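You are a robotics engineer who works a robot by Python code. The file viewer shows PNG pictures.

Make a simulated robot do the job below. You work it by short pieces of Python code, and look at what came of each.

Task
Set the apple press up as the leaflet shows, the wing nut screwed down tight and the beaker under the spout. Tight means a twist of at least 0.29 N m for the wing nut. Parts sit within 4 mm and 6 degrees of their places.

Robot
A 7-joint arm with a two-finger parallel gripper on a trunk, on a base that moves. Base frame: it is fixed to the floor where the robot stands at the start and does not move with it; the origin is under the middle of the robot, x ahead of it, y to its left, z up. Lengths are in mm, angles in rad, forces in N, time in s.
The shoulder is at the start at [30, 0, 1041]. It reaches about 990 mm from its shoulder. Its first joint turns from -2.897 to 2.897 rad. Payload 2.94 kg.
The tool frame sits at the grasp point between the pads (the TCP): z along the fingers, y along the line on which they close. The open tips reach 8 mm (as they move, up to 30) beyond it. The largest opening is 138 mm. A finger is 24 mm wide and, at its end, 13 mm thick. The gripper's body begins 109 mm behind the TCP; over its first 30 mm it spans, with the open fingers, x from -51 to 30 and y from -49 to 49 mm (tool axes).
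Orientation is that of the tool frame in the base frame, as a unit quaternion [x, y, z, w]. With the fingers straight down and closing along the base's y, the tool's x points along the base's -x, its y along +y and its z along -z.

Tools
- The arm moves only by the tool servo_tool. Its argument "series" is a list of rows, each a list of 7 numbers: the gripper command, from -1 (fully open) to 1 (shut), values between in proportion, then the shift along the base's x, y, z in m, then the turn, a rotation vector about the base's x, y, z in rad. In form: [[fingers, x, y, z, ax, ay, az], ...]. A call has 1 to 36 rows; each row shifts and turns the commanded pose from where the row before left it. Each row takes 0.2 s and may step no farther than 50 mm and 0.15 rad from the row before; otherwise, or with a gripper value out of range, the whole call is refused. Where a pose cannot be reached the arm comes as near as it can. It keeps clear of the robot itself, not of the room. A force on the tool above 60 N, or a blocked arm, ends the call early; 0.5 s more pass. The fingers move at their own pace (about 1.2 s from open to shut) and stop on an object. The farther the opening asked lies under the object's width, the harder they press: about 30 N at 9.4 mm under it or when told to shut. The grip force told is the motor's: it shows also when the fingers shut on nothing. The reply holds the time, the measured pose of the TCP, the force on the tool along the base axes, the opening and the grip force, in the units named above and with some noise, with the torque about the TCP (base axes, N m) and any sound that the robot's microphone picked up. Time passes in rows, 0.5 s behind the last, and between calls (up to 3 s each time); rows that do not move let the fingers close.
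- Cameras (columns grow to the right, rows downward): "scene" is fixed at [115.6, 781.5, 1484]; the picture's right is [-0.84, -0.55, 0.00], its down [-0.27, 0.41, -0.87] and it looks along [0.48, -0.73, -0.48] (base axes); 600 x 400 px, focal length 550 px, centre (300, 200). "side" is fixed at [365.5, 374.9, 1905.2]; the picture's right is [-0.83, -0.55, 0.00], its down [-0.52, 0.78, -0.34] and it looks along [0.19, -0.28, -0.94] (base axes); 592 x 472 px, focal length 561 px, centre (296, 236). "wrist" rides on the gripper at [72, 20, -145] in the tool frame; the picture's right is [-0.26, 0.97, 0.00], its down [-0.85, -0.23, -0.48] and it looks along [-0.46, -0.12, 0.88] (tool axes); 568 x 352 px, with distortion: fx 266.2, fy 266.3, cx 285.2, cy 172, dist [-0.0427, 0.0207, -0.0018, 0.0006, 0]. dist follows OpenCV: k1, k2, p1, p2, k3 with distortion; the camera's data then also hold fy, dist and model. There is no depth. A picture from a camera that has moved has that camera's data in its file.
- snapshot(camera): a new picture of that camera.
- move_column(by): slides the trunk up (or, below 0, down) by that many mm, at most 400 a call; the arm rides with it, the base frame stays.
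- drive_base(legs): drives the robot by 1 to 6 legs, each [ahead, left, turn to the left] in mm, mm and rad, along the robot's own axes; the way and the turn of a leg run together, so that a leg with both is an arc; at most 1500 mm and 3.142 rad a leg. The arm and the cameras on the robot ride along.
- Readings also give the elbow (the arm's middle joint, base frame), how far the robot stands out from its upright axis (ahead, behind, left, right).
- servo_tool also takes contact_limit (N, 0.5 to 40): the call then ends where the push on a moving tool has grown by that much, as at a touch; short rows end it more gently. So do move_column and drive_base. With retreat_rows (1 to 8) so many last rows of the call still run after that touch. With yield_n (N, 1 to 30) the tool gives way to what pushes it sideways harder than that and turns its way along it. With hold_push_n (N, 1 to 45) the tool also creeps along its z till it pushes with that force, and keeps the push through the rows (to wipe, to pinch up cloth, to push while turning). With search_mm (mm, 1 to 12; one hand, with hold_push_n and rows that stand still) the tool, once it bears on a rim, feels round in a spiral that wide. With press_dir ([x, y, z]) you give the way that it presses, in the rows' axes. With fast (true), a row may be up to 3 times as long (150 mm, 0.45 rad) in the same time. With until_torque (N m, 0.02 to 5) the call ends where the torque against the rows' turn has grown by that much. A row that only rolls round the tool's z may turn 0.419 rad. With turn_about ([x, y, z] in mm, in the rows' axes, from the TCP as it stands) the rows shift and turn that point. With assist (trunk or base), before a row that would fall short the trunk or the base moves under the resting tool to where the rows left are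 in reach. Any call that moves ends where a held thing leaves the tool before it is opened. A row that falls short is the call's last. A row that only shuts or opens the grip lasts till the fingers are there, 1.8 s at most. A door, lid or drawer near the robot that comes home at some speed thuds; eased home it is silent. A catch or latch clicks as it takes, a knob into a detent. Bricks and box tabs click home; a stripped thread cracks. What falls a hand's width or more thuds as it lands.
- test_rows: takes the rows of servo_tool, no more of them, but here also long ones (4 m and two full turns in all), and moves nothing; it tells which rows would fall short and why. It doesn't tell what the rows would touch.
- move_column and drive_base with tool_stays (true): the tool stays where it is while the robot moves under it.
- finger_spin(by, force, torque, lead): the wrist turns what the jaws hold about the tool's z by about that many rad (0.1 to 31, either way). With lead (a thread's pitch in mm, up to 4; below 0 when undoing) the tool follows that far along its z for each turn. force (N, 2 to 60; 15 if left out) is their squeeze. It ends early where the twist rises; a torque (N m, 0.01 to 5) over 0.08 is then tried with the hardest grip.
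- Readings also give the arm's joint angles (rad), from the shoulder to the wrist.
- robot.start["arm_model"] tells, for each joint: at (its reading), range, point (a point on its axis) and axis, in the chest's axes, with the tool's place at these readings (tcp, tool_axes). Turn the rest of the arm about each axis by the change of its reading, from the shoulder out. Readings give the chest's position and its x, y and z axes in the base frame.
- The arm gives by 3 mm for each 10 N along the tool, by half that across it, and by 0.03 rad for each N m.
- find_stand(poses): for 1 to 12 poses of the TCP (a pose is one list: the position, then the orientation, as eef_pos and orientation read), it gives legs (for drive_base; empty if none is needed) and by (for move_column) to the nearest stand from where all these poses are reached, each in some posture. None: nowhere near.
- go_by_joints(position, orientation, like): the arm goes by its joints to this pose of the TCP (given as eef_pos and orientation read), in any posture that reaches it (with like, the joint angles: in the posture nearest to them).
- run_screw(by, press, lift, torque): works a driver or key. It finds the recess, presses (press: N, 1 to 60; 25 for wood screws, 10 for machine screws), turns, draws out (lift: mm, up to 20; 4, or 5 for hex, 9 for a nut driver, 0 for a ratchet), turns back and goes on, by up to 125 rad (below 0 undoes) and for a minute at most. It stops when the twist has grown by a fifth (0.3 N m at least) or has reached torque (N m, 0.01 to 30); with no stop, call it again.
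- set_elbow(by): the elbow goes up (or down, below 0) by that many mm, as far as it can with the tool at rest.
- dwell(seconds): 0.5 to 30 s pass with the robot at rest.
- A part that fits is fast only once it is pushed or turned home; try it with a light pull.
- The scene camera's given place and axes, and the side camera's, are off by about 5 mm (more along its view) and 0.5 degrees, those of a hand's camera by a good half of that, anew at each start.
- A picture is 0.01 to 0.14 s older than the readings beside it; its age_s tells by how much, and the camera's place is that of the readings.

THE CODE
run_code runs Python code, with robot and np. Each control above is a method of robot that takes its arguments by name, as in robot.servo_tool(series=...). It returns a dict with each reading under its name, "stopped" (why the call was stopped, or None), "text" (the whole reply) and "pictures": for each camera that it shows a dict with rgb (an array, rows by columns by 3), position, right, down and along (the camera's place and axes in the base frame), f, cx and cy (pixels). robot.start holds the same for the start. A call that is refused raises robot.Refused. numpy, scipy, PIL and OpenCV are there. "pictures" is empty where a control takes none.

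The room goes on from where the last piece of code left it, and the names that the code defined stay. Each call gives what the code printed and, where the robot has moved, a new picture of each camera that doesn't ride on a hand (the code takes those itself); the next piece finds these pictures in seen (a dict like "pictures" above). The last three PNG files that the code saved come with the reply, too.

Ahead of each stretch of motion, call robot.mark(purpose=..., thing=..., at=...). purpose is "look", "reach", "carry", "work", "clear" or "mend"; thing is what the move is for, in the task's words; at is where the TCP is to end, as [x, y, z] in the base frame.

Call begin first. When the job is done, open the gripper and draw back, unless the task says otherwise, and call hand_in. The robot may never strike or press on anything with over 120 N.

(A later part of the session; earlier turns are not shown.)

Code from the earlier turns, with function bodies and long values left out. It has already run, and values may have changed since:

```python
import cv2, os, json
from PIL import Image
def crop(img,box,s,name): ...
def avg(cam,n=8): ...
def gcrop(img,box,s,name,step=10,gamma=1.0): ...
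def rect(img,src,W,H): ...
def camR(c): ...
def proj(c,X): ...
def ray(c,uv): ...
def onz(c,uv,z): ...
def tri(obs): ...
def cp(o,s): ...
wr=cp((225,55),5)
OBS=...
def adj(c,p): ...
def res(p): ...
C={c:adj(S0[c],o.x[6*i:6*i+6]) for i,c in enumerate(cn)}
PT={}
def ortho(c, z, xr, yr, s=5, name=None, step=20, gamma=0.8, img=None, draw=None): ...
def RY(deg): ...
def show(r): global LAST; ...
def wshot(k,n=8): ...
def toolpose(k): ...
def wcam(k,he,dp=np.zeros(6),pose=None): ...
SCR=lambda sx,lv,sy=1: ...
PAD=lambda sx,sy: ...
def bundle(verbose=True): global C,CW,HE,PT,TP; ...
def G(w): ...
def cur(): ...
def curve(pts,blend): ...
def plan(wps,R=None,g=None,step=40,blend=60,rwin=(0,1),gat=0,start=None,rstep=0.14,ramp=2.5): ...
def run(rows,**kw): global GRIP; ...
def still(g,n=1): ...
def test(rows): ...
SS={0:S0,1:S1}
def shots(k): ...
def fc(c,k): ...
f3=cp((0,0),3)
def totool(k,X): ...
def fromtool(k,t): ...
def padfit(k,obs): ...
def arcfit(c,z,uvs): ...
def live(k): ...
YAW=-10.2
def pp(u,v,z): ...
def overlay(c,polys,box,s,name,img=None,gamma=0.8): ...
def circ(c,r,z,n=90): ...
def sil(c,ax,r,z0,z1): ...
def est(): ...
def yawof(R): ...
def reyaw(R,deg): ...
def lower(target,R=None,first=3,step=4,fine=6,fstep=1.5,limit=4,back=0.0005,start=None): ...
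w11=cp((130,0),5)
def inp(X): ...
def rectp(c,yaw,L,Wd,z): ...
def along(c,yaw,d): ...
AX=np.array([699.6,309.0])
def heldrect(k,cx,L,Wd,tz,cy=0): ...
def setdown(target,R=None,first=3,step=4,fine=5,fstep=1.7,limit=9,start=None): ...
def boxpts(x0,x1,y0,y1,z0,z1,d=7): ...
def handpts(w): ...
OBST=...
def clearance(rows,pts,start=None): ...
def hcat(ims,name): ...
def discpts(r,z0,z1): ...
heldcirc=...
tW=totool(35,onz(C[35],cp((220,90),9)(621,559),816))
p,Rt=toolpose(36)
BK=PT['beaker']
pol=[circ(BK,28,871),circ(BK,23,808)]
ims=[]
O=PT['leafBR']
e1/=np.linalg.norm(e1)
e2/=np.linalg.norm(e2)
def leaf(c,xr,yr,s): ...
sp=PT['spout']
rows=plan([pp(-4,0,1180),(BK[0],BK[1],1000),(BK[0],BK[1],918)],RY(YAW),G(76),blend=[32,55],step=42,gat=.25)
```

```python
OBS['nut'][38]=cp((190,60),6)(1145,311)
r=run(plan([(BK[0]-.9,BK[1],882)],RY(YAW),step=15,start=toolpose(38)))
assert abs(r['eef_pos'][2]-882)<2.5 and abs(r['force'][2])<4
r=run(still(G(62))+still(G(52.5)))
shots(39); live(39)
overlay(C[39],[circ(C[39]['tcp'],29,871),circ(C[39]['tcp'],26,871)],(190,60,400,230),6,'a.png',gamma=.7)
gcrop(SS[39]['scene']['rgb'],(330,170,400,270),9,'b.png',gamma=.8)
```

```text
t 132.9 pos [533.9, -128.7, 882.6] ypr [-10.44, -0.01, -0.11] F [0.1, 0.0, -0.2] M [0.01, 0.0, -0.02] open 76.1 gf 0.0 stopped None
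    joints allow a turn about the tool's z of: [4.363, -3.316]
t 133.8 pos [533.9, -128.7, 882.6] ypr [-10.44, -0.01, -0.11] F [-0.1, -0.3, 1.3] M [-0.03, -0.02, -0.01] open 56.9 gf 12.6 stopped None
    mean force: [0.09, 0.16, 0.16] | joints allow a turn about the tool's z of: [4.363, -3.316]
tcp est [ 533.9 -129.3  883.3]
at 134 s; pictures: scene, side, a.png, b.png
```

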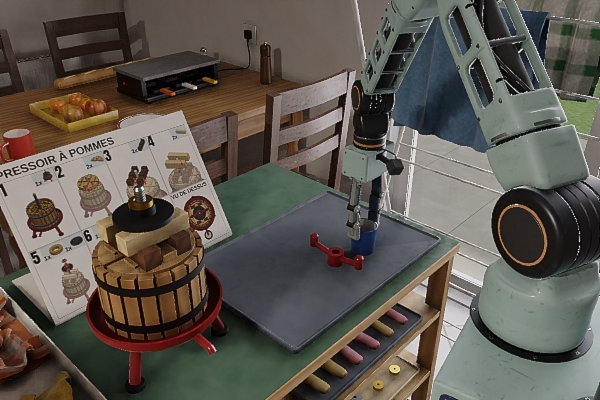

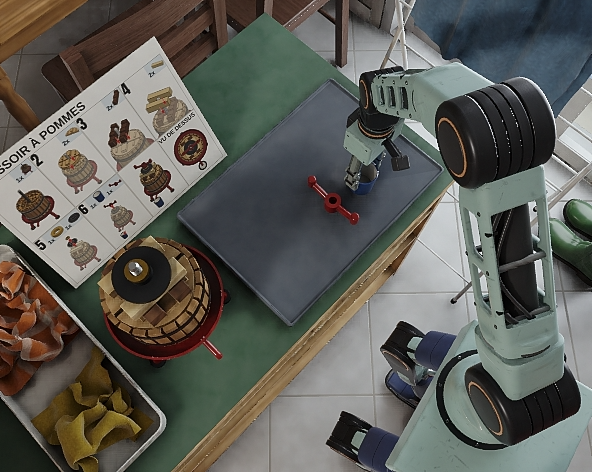

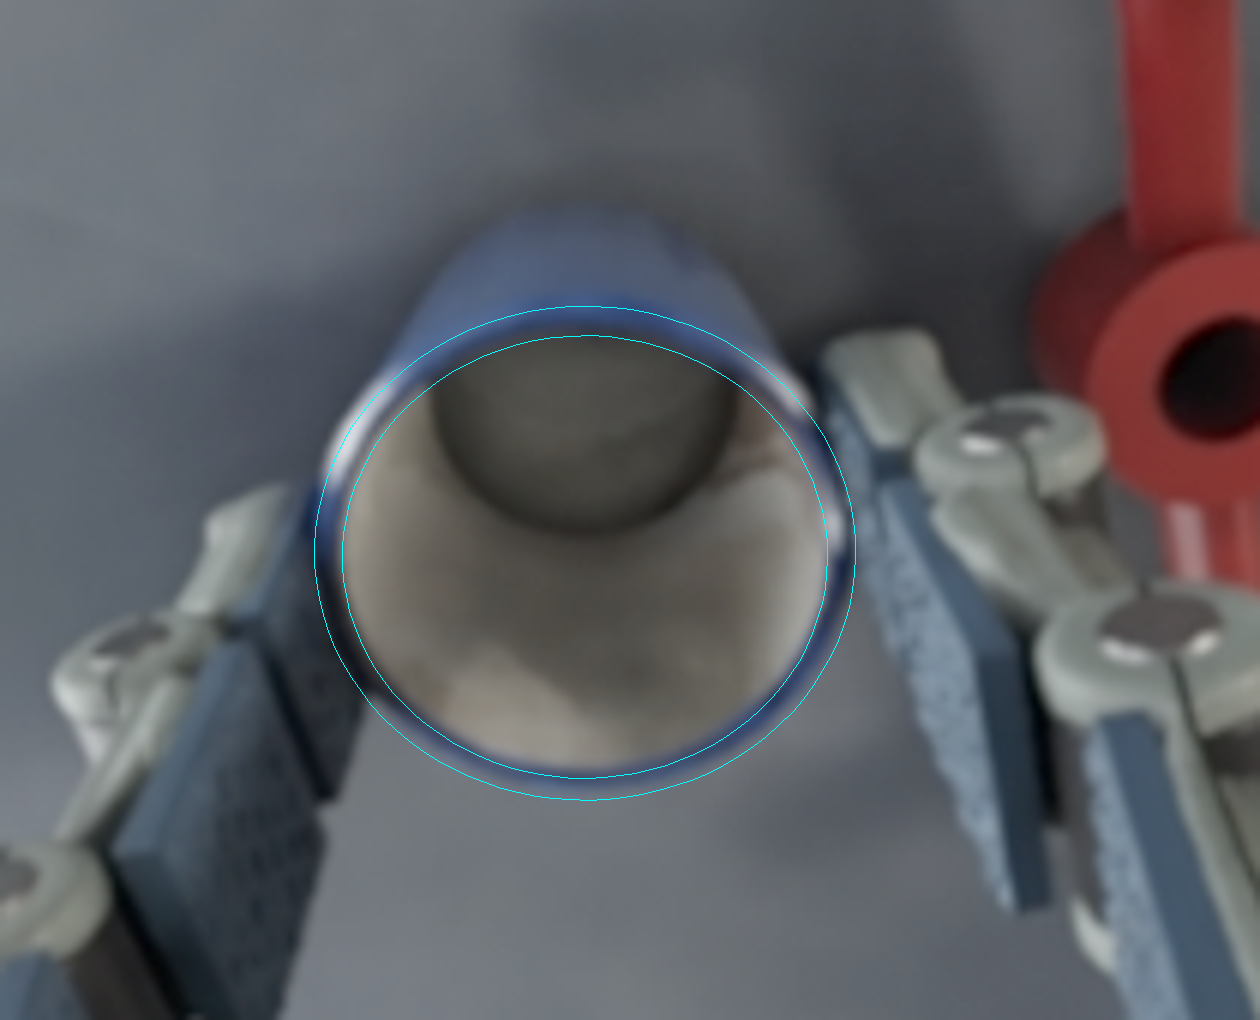

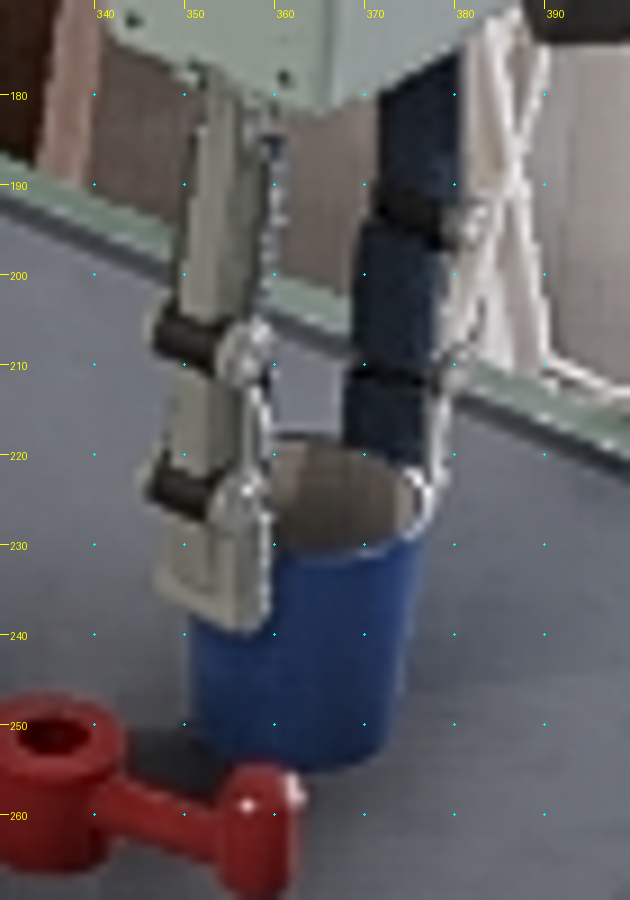

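```python
RK=C[39]['Rt']; OBST.pop('beaker'); OBST['spout']=(PT['spout'][:2],6,890)
rows=plan([(533,-127,975),pp(-194,-5,950),pp(-190,0,883.5)],RK,blend=[35,50],step=40)
hp=np.vstack([handpts(57),discpts(29,12,40),discpts(26,60,75)])
if clearance(rows[3:],hp,start=(cur()[0]+1000*np.sum(np.array(rows)[:3,1:4],0),cur()[1]))>8 and 'every row' in test(rows):
    print(np.cumsum(np.array(rows)[:4,1:4],0)*1000)
    robot.mark(purpose='carry',thing='beaker',at=[float(x) for x in pp(-147.5,0,878)])
    r=run(rows); shots(40); live(40); print(inp(C[40]['tcp']))
    pol=[heldcirc(40,29,12,(1.2,0)),heldcirc(40,25,75,(1.2,0)),circ(PT['spout'],5,876.4)]
    overlay(C[40],pol,(190,60,400,280),5,'a.png',gamma=.7)
    overlay(fc('scene',40),pol,(170,290,300,400),9,'b.png',gamma=.8)
```

```text
{'pan': (51.0, 10), 'basket': (51.9, 13), 'dark': (61.1, 9), 'spindle': (120.8, 9), 'nut': (36.2, 0), 'light': (60.0, 9), 'iron': (82.8, 9), 'spout': (10.7, 13)}
17 rows: every row is in reach
[[-0.1  0.2 11.2]
 [-0.4  0.7 38.3]
 [-1.   5.8 77.5]
 [-3.  41.1 90.3]]
t 137.6 pos [509.4, 339.9, 883.9] ypr [-10.33, 0.25, 0.21] F [0.4, -0.3, -0.7] M [-0.02, 0.03, 0.02] open 56.9 gf 12.8 stopped None
    joints allow a turn about the tool's z of: [3.316, -4.538]
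tcp est [509.8 339.6 883.8]
[-192.3   -3.5  883.8]
at 138 s; pictures: scene, side, a.png, b.png
```

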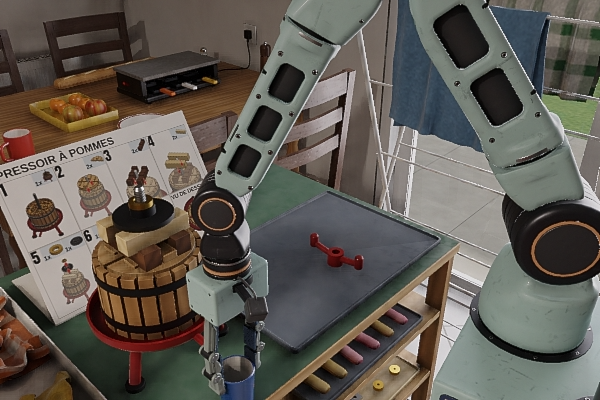

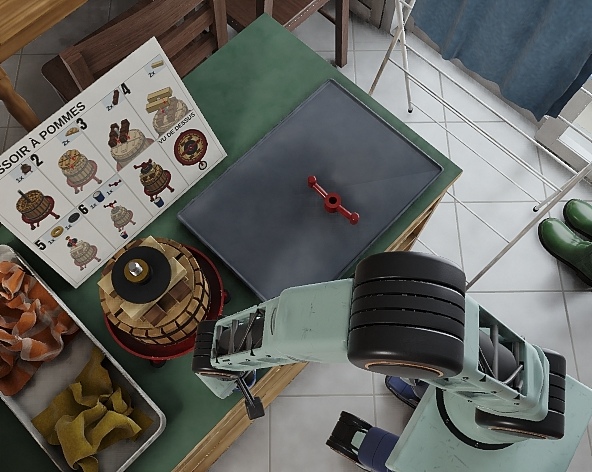

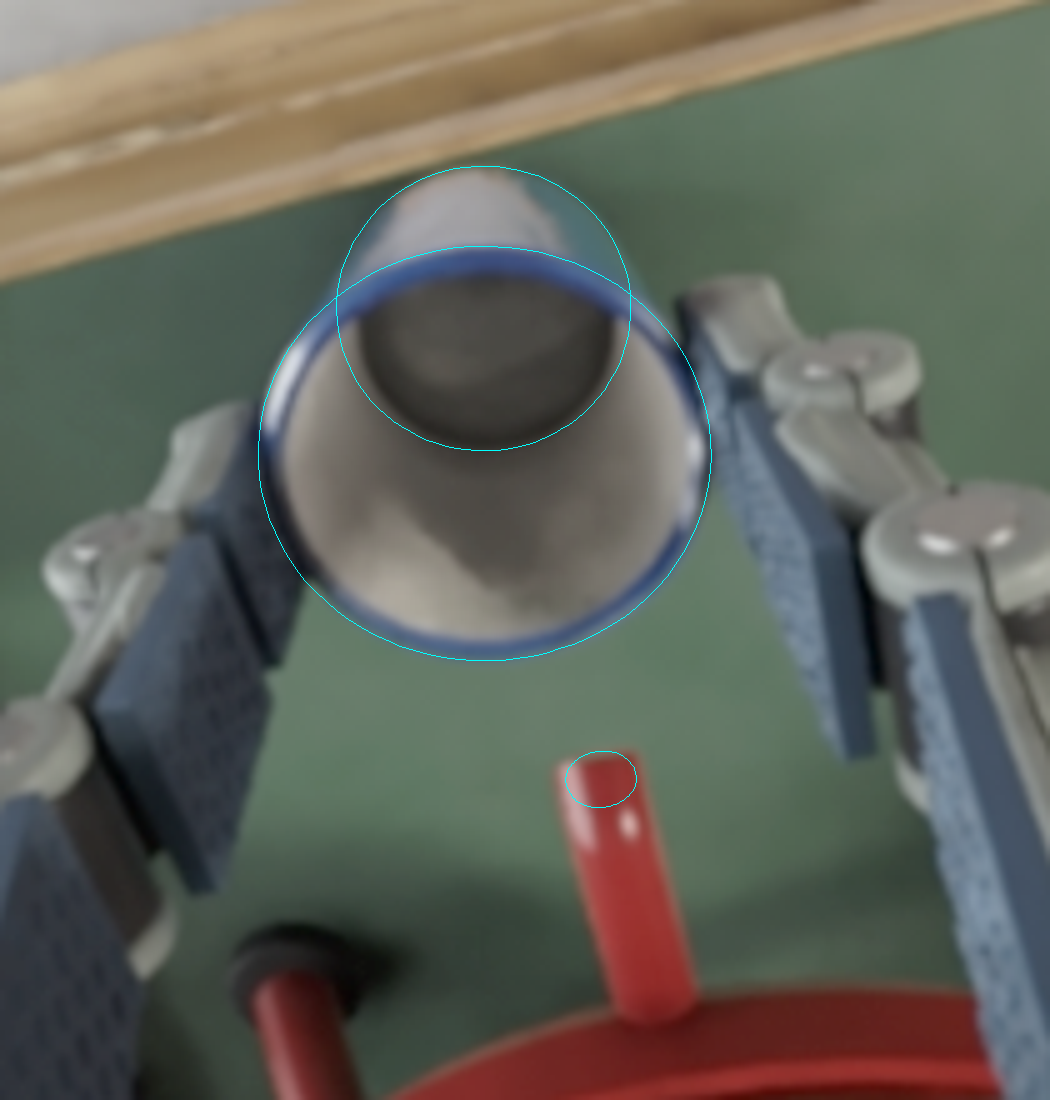

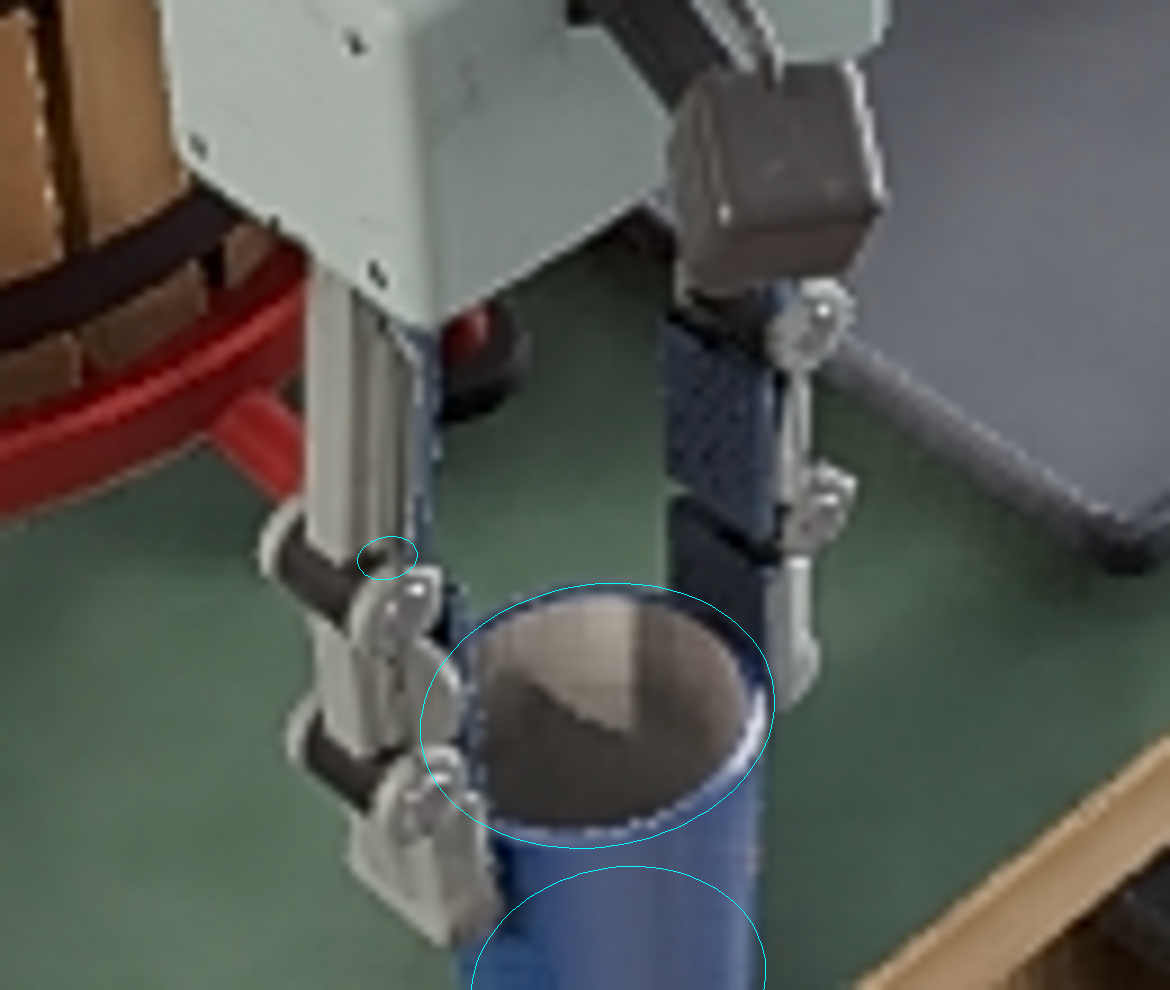

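```python
w40=cp((190,60),5); s40=cp((170,290),9); sC=cp((165,315),11)
for a,b in [((640,750),(497,447)),((556,765),(575,392))]:
    X,e=tri([(C[40],np.array(w40(*a))),(C['scene'],np.array(sC(*b)))]); print(inp(X),e)
for z in (798,800,802,804,806,808):
    print(z,[inp(onz(C[40],w40(*u),z))[:2].round(1).tolist() for u in [(0,284),(1040,0)]],[inp(onz(C['scene'],s40(*u),z))[:2].round(1).tolist() for u in [(860,985),(1170,735)]])
```

```text
[-146.2    6.8  873.6] [0.1 0.2 0.3 0.4]
[-149.6   -4.9  877.5] [0.1 0.3 0.5 0.5]
798 [[-218.7, -85.5], [-217.9, 96.0]] [[-217.7, -36.9], [-218.5, -115.4]]
800 [[-219.1, -84.6], [-218.3, 95.3]] [[-219.0, -35.8], [-219.7, -114.0]]
802 [[-219.5, -83.7], [-218.7, 94.5]] [[-220.3, -34.6], [-221.0, -112.6]]
804 [[-219.9, -82.8], [-219.1, 93.8]] [[-221.6, -33.4], [-222.3, -111.2]]
806 [[-220.2, -82.0], [-219.4, 93.1]] [[-222.9, -32.2], [-223.6, -109.8]]
808 [[-220.6, -81.1], [-219.8, 92.4]] [[-224.2, -31.1], [-224.9, -108.4]]
at 138 s; pictures: none, as the robot has not moved
```

```python
rows=plan([pp(-182,-1,880.3),pp(-147.6,.3,880.3)],RK,blend=4,step=5,ramp=1.2,start=toolpose(40))
r=run(rows,contact_limit=4); print(inp(est()[0]))
if not r['stopped']:
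    r=setdown(pp(-147.6,.3,873.5),RK,first=1,step=1.2,fine=5,fstep=1.2,limit=3)
shots(41); live(41); print(inp(C[41]['tcp']),inp(fromtool(41,(1.2,0,12))),inp(fromtool(41,(1.2,0,75))))
BP=pp(-148.8,0,0); zt=C[41]['tcp'][2]
pol=[circ(BP,29,zt-12),circ(BP,25,zt-75),circ(PT['spout'],5,876.4)]
overlay(C[41],pol,(190,60,400,280),5,'a.png',gamma=.7)
overlay(fc('scene',41),pol,(150,250,280,400),7,'b.png',gamma=.8)
```

```text
t 140.2 pos [556.2, 336.7, 880.5] ypr [-10.44, -0.13, -0.22] F [0.2, 1.2, -1.1] M [0.0, -0.02, 0.01] open 56.9 gf 12.4 stopped None
    joints allow a turn about the tool's z of: [3.316, -4.538]
[-145.7    1.7  881.3]
t 142.3 pos [553.8, 336.3, 874.8] ypr [-10.44, -0.13, -0.22] F [0.6, 0.5, 0.5] M [0.02, -0.02, 0.01] open 56.9 gf 12.0 stopped stopped in row 8: the force on the tool changed by as much as was asked; the commanded pose now lies on the row's line, as far along as the tool got
    joints allow a turn about the tool's z of: [3.316, -4.538] | stopped in row 8: the force on the tool changed by as much as was asked; the commanded pose now lies on the row's line, as far along as the tool got
tcp est [554.1 335.1 874.7]
[-147.9   -0.1  874.7] [-149.1   -0.1  862.7] [-149.1   -0.4  799.7]
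at 142 s; pictures: scene, side, a.png, b.png
```

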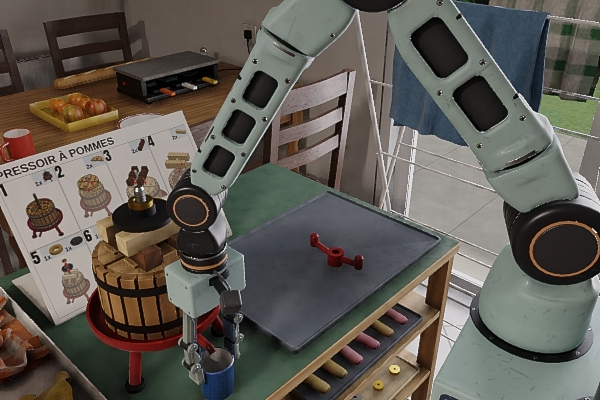

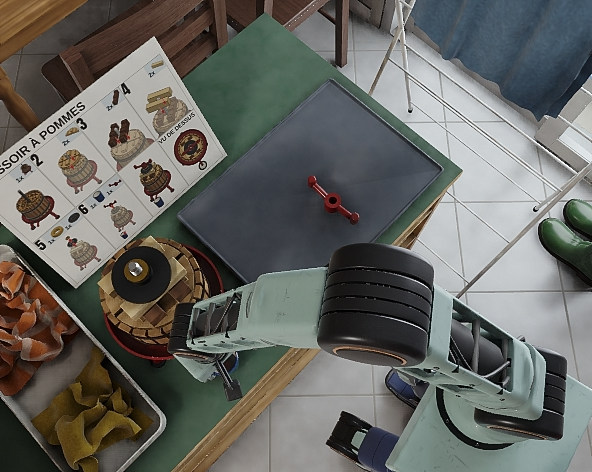

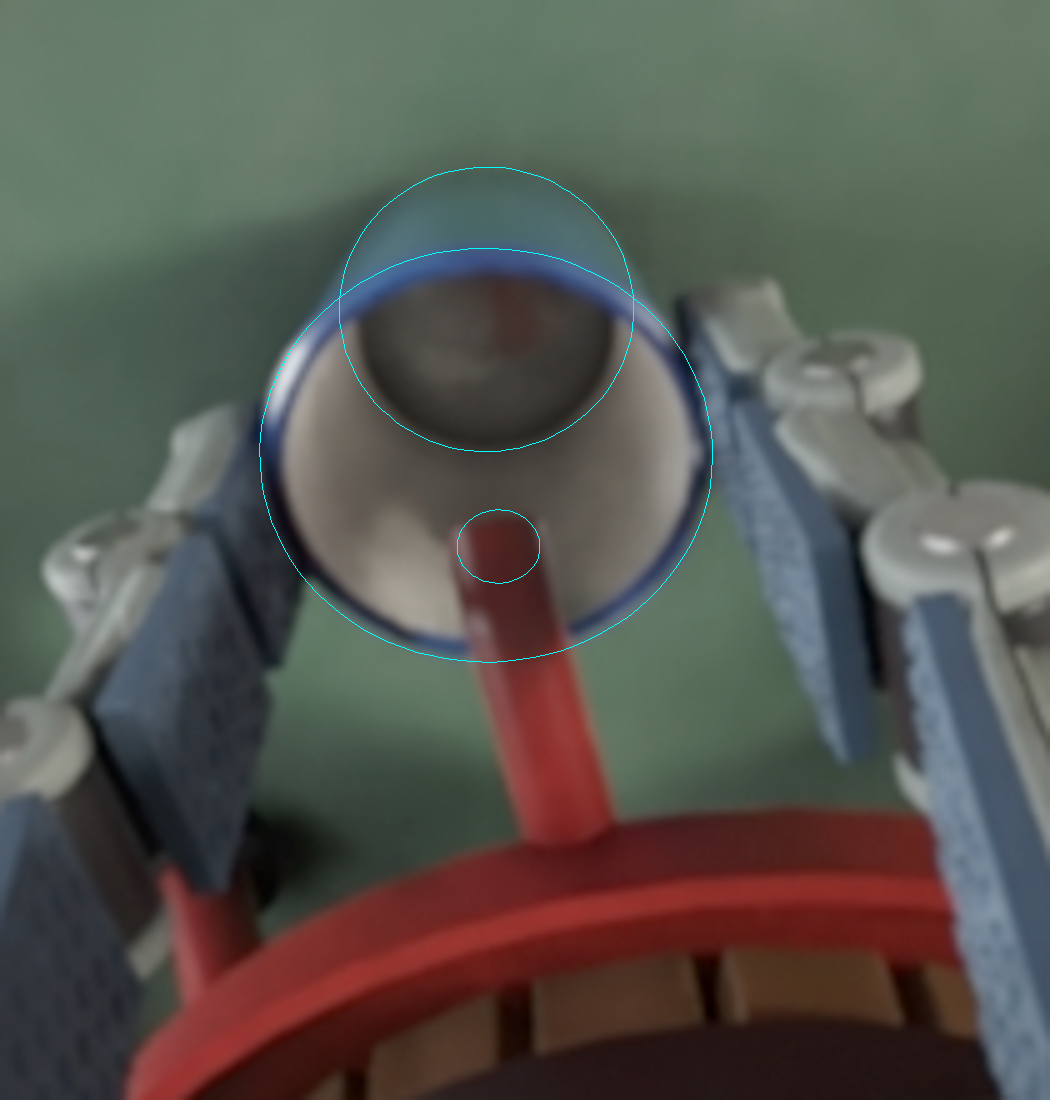

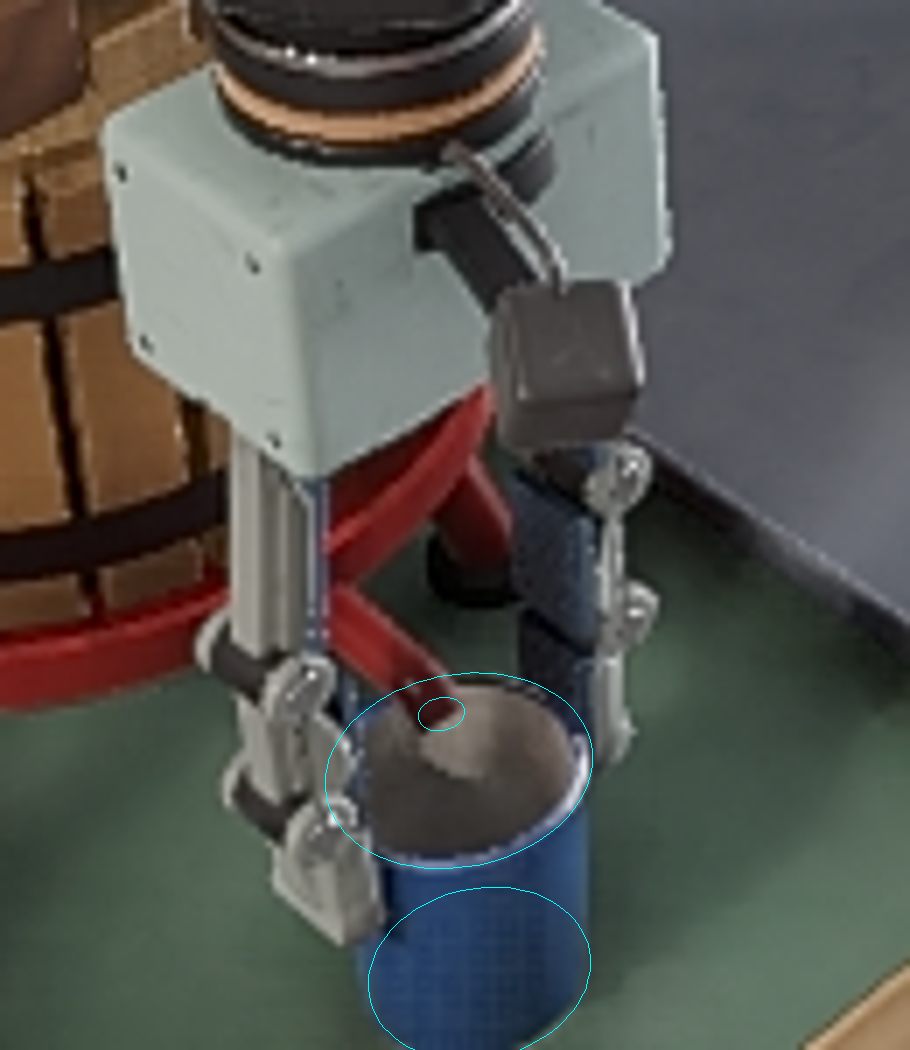

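```python
c=live(8); d=c['position'][:2]-AX; a0=np.arctan2(d[1],d[0])
zs=np.arange(1104,1010,-.1); an=np.radians(np.arange(-70,70,.5))
A_,Z_=np.meshgrid(an,zs)
uv=proj(c,np.stack([AX[0]+8*np.cos(a0+A_.ravel()),AX[1]+8*np.sin(a0+A_.ravel()),Z_.ravel()],1)).reshape(A_.shape+(2,)).astype(np.float32)
un=cv2.remap(c['rgb'],uv[...,0],uv[...,1],cv2.INTER_CUBIC); Image.fromarray(un).save('a.png')
g=un[100:700,110:170].mean((1,2)); g=g-cv2.GaussianBlur(g.reshape(-1,1),(1,0),0,sigmaY=25).ravel()
F=np.abs(np.fft.rfft(g*np.hanning(len(g)),8192)); fr=np.fft.rfftfreq(8192,.1); print('stripe period',1/fr[50+np.argmax(F[50:])])
NT=PT['nut']; yN=np.degrees(np.arctan2(*(PT['knob1']-PT['knob2'])[[1,0]])); print(NT,yN)
def nutmodel(c,yaw,z0,h1=17,h2=21):
    k=[along(c,yaw,s*60) for s in (1,-1)]
    return [circ(c,16.5,z0+28),circ(c,8,z0+28),circ(c,16.5,z0)]+[circ(q,8,z0+38) for q in k]+[np.array([[*along(c,yaw,s*16.5),z0+h1],[*along(c,yaw,s*60),z0+h2]]) for s in (1,-1)]
pol=nutmodel(NT,yN,807.8); ims=[]
for c,b,s in [(C['scene'],(303,225,370,275),12),(C[9],(225,160,345,240),7.5)]:
    overlay(c,pol,b,s,'t.png',gamma=.7,img=SS[38]['scene']['rgb'] if c is C['scene'] else None); ims.append(Image.open('t.png').copy())
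hcat(ims,'b.png')
overlay(C[38],pol,(335,20,440,190),6,'c.png')
```

```text
stripe period 4.015686274509804
[558.5 -54.2 835.7] -10.185972482742907
at 142 s; pictures: a.png, b.png, c.png
```

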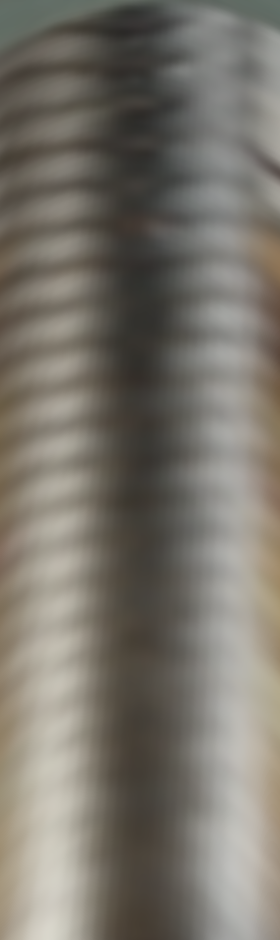

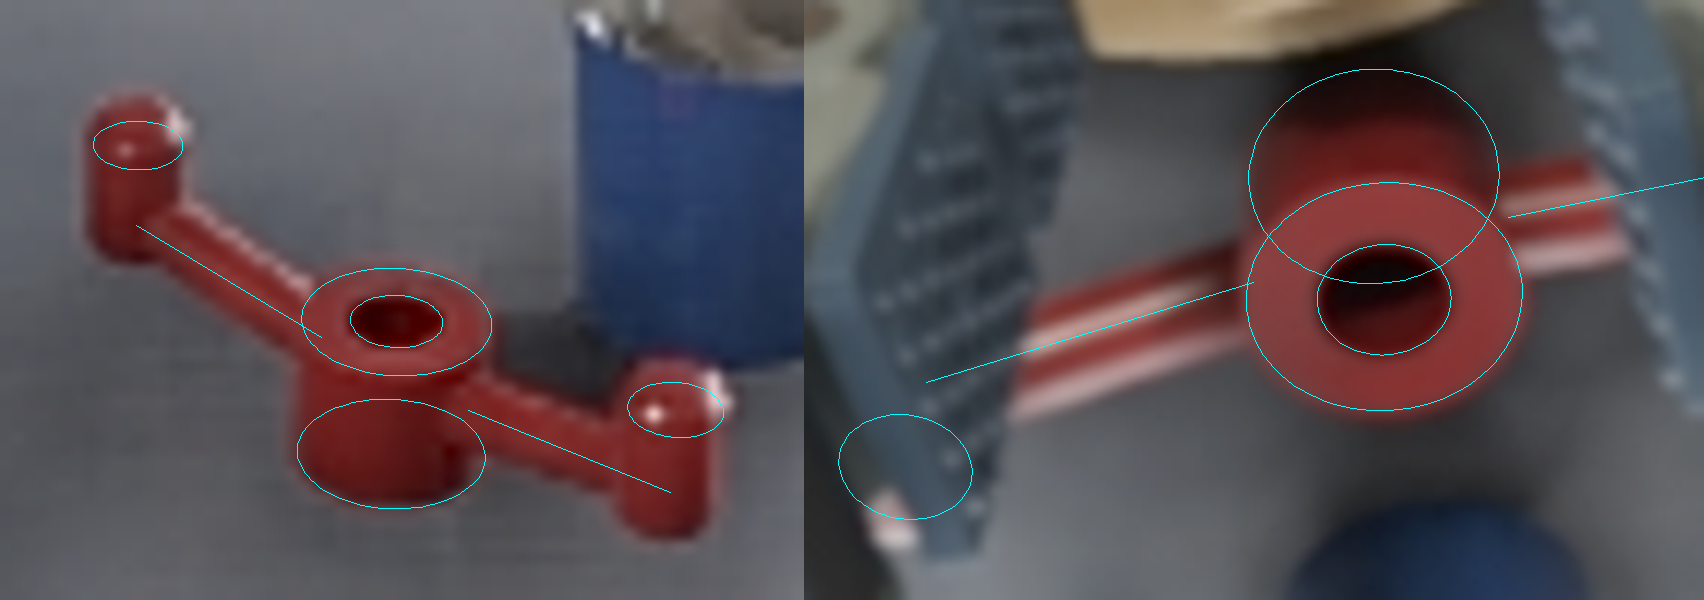

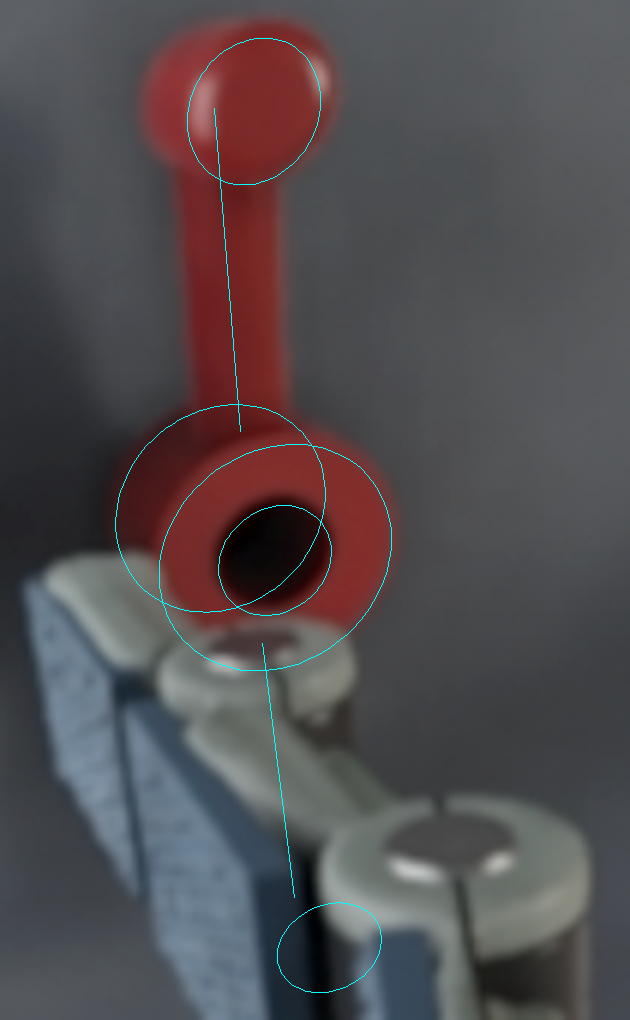

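```python
robot.mark(purpose='clear',thing='beaker',at=[float(x) for x in pp(-155,0,945)])
r=run(still(G(74)))
robot.mark(purpose='reach',thing='wing nut',at=[float(NT[0]),float(NT[1]),851])
rows=plan([pp(-153,0,940),pp(-178,-40,975),(NT[0],NT[1],960),(NT[0],NT[1],886)],RY(yN+20),G(48),blend=[22,30,45],step=40,gat=.35,rwin=(.25,.9))
clearance(rows,handpts(74))
if 'every row' in test(rows):
    r=run(rows); shots(42); live(42)
    overlay(C[42],nutmodel(NT,yN,807.8,20,24),(190,40,400,240),6,'a.png',gamma=.7)
    pol=[circ(BP,29,863),circ(BP,25,800)]
    overlay(fc('scene',42),pol,(170,320,260,400),9,'b.png',gamma=.8)
    ortho(fc('side',42),863,(490,620),(270,400),6,'c.png',draw=pol[:1])
```

```text
t 142.8 pos [554.3, 337.4, 875.5] ypr [-10.44, -0.13, -0.22] F [0.0, 0.3, -0.2] M [-0.02, 0.0, -0.03] open 74.2 gf 0.0 stopped None
    mean force: [0.03, -0.18, -0.39] | joints allow a turn about the tool's z of: [3.316, -4.538]
{'pan': (26.9, 0), 'basket': (10.5, 0), 'dark': (23.5, 0), 'spindle': (89.5, 0), 'nut': (4.0, 15), 'light': (28.5, 0), 'iron': (51.5, 0), 'spout': (27.9, 2)}
16 rows: every row is in reach
t 146.5 pos [558.8, -54.7, 883.9] ypr [9.98, 0.11, 0.01] F [0.2, 0.8, -0.6] M [0.04, -0.04, 0.02] open 48.0 gf 0.1 stopped None
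    joints allow a turn about the tool's z of: [4.538, -3.142]
tcp est [559.  -55.4 884.1]
at 146 s; pictures: scene, side, a.png, b.png, c.png
```

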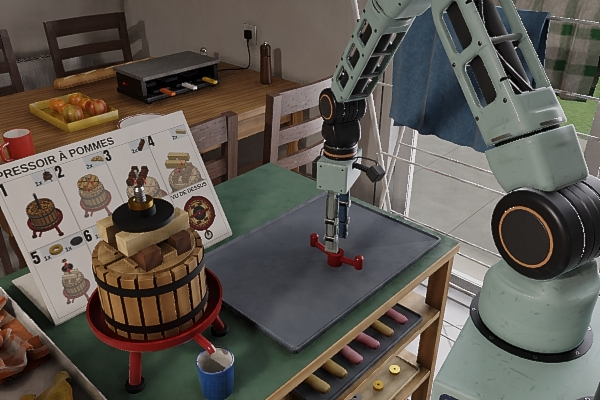

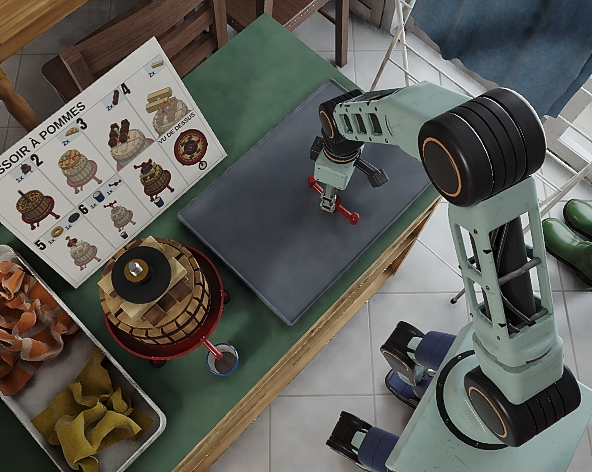

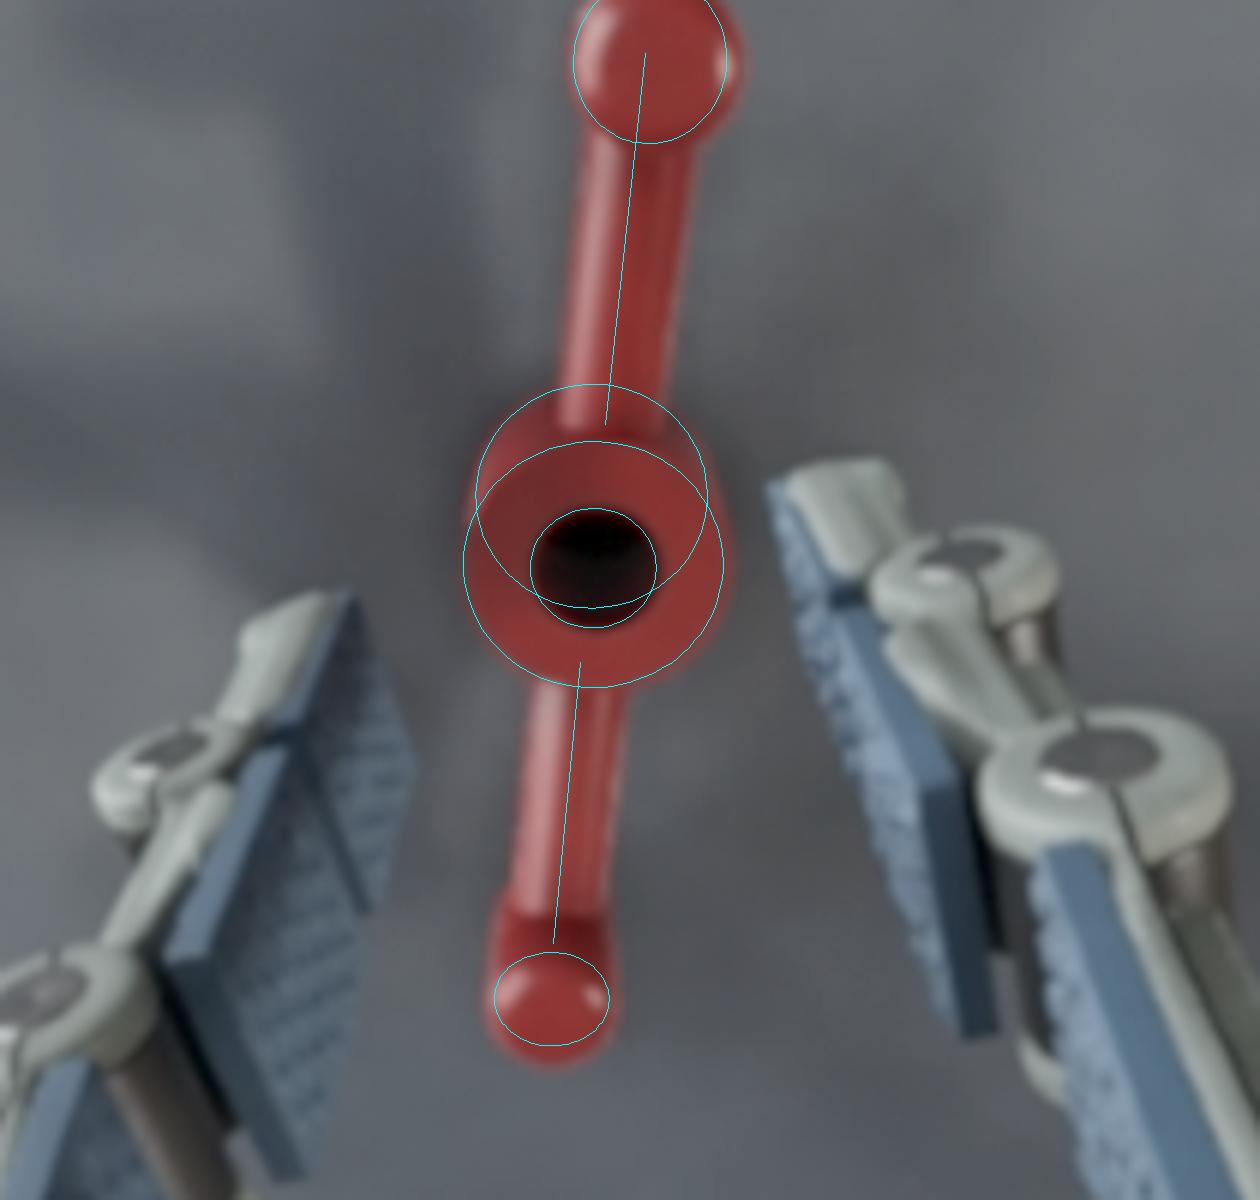

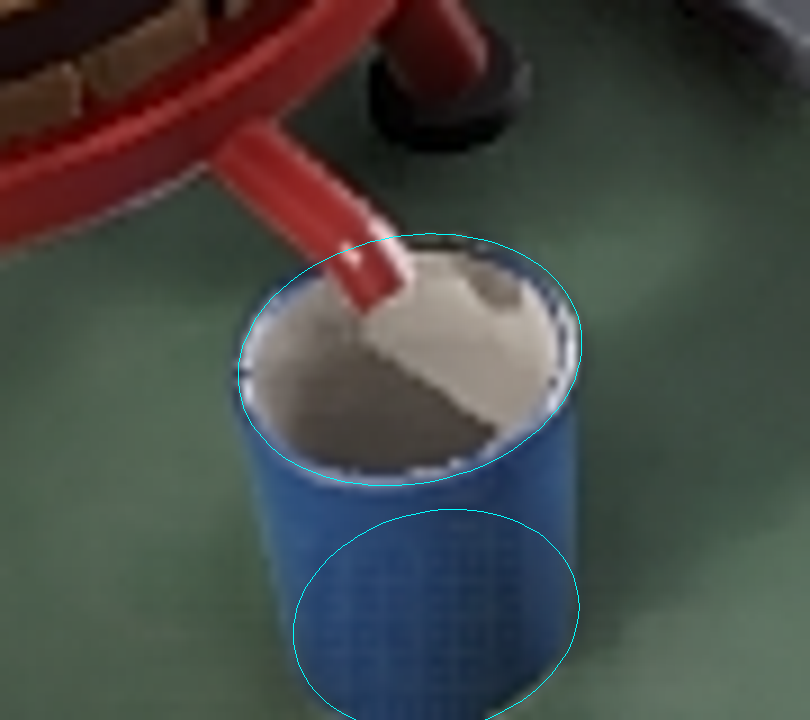

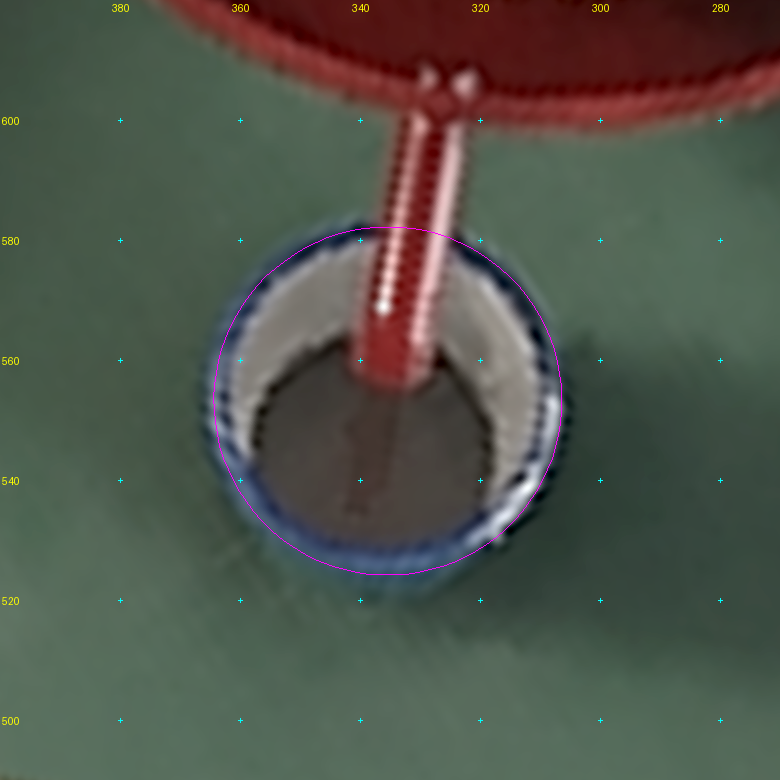

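```python
shots(43); c=live(43)
overlay(c,nutmodel(NT[:2],yN,807.8,20,24),(150,20,450,300),3.5,'a.png')
Image.fromarray(SS[43]['scene']['rgb'] if isinstance(SS[43]['scene'],dict) else SS[43]['scene']).resize((1200,800),Image.BICUBIC).save('b.png')
print(robot.start['arm_model'])
print(OBST)
```

```text
tcp est [559.  -55.4 884.1]
{'at': [0.33755, 0.06091, -0.14347, 1.46084, 0.00873, 1.62054, -0.48049], 'range': [[-2.86234, 2.86234], [-1.46608, 2.05949], [-2.56563, 2.56563], [0.03491, 2.56563], [-2.86234, 2.86234], [-2.00713, 2.00713], [-3.00197, 3.00197]], 'point': [[30.0, 0.0, -140.0], [30.0, 0.0, 0.0], [36.2, -2.2, 107.8], [80.9, -23.1, 357.3], [178.7, -73.7, 397.0], [389.5, -183.6, 408.8], [389.5, -183.6, 338.8]], 'axis': [[0.0, 0.0, -1.0], [0.3312, 0.9436, 0.0], [0.0574, -0.0201, 0.9981], [0.4625, 0.8866, -0.0087], [0.8857, -0.4616, 0.0497], [0.4622, 0.8868, 0.0], [0.0, 0.0, -1.0]], 'slides': [False, False, False, False, False, False, False], 'tcp': [389.5, -183.6, 136.8], 'tool_axes': [[-1.0, 0.0, 0.0], [0.0, 1.0, 0.0], [0.0, 0.0, -1.0]]}
{'pan': (array([699.6, 309. ]), 110, 925), 'basket': (array([699.6, 309. ]), 87, 1012), 'dark': (array([699.6, 309. ]), 74, 1036), 'spindle': (array([699.6, 309. ]), 8, 1109), 'nut': (array([558.6, -54.4]), 70, 852), 'light': (array([699.6, 309. ]), 69, 1058), 'iron': (array([699.6, 309. ]), 46, 1078), 'spout': (array([557.1, 335.2]), 6, 890)}
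at 146 s; pictures: a.png, b.png
```

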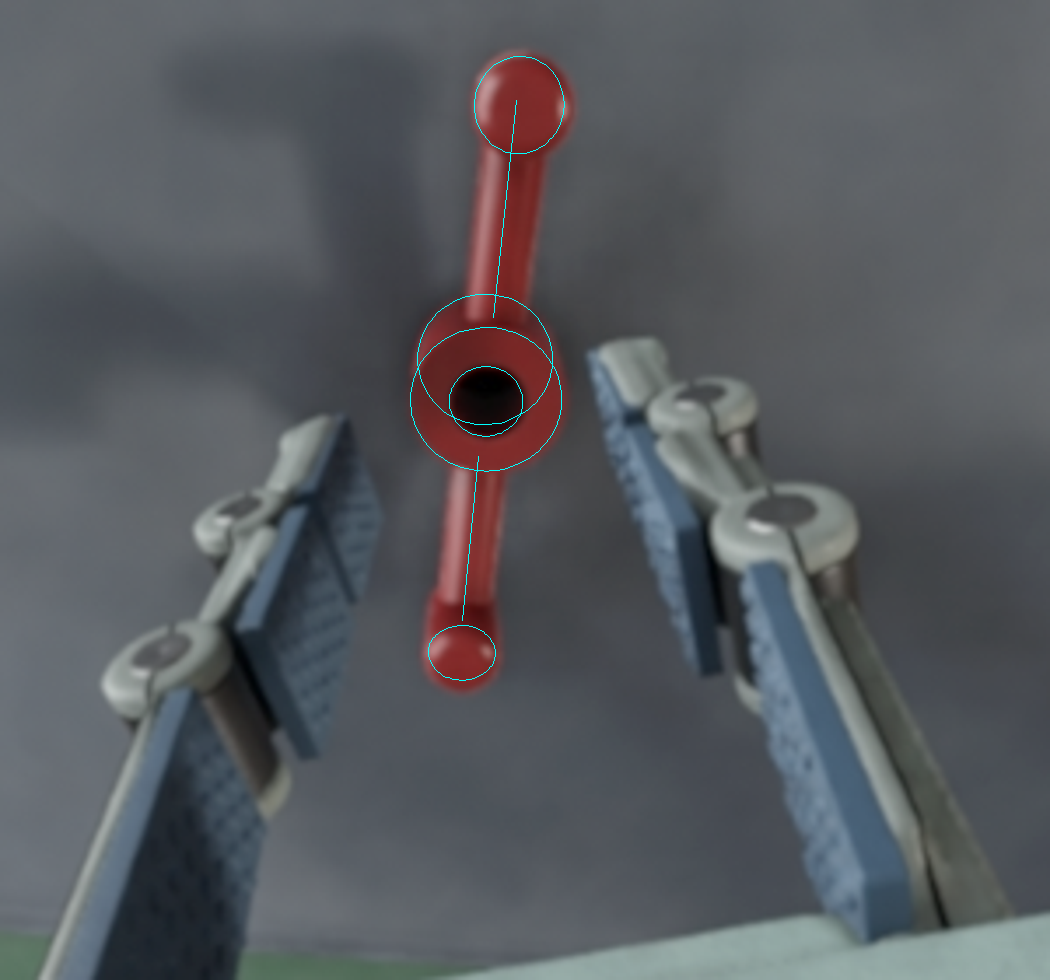

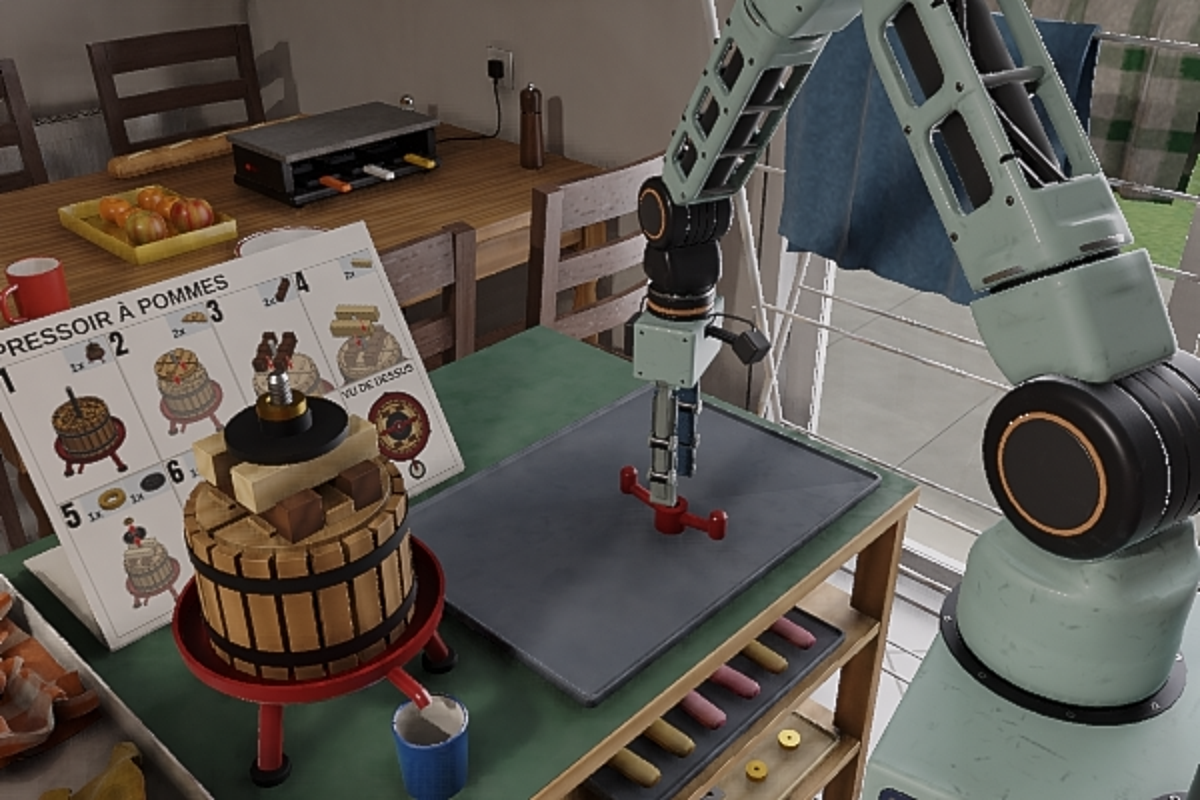

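```python
robot.mark(purpose='reach',thing='wing nut',at=[558.5,-53.9,851])
rows=plan([np.array([558.5,-53.9,851.0])],R=RY(10),step=12,start=(c['tcp'],c['Rt']))
print(len(rows))
run(rows)
shots(44); c=live(44)
overlay(c,nutmodel(NT[:2],yN,807.8,20,24),(150,20,450,300),3.5,'a.png')
print(totool(44,NT))
overlay(c,[heldcirc(44,8,c['tcp'][2]-835.7),heldcirc(44,17,c['tcp'][2]-835.7)],(240,130,350,240),9,'b.png')
```

```text
4
t 147.7 pos [558.6, -53.4, 852.3] ypr [9.98, 0.11, 0.01] F [0.8, 0.6, 0.1] M [0.03, -0.01, 0.0] open 48.0 gf 0.0 stopped None
    joints allow a turn about the tool's z of: [4.538, -3.142]
tcp est [557.9 -53.6 852.7]
[-0.5 -0.6 17. ]
at 148 s; pictures: scene, side, a.png, b.png
```

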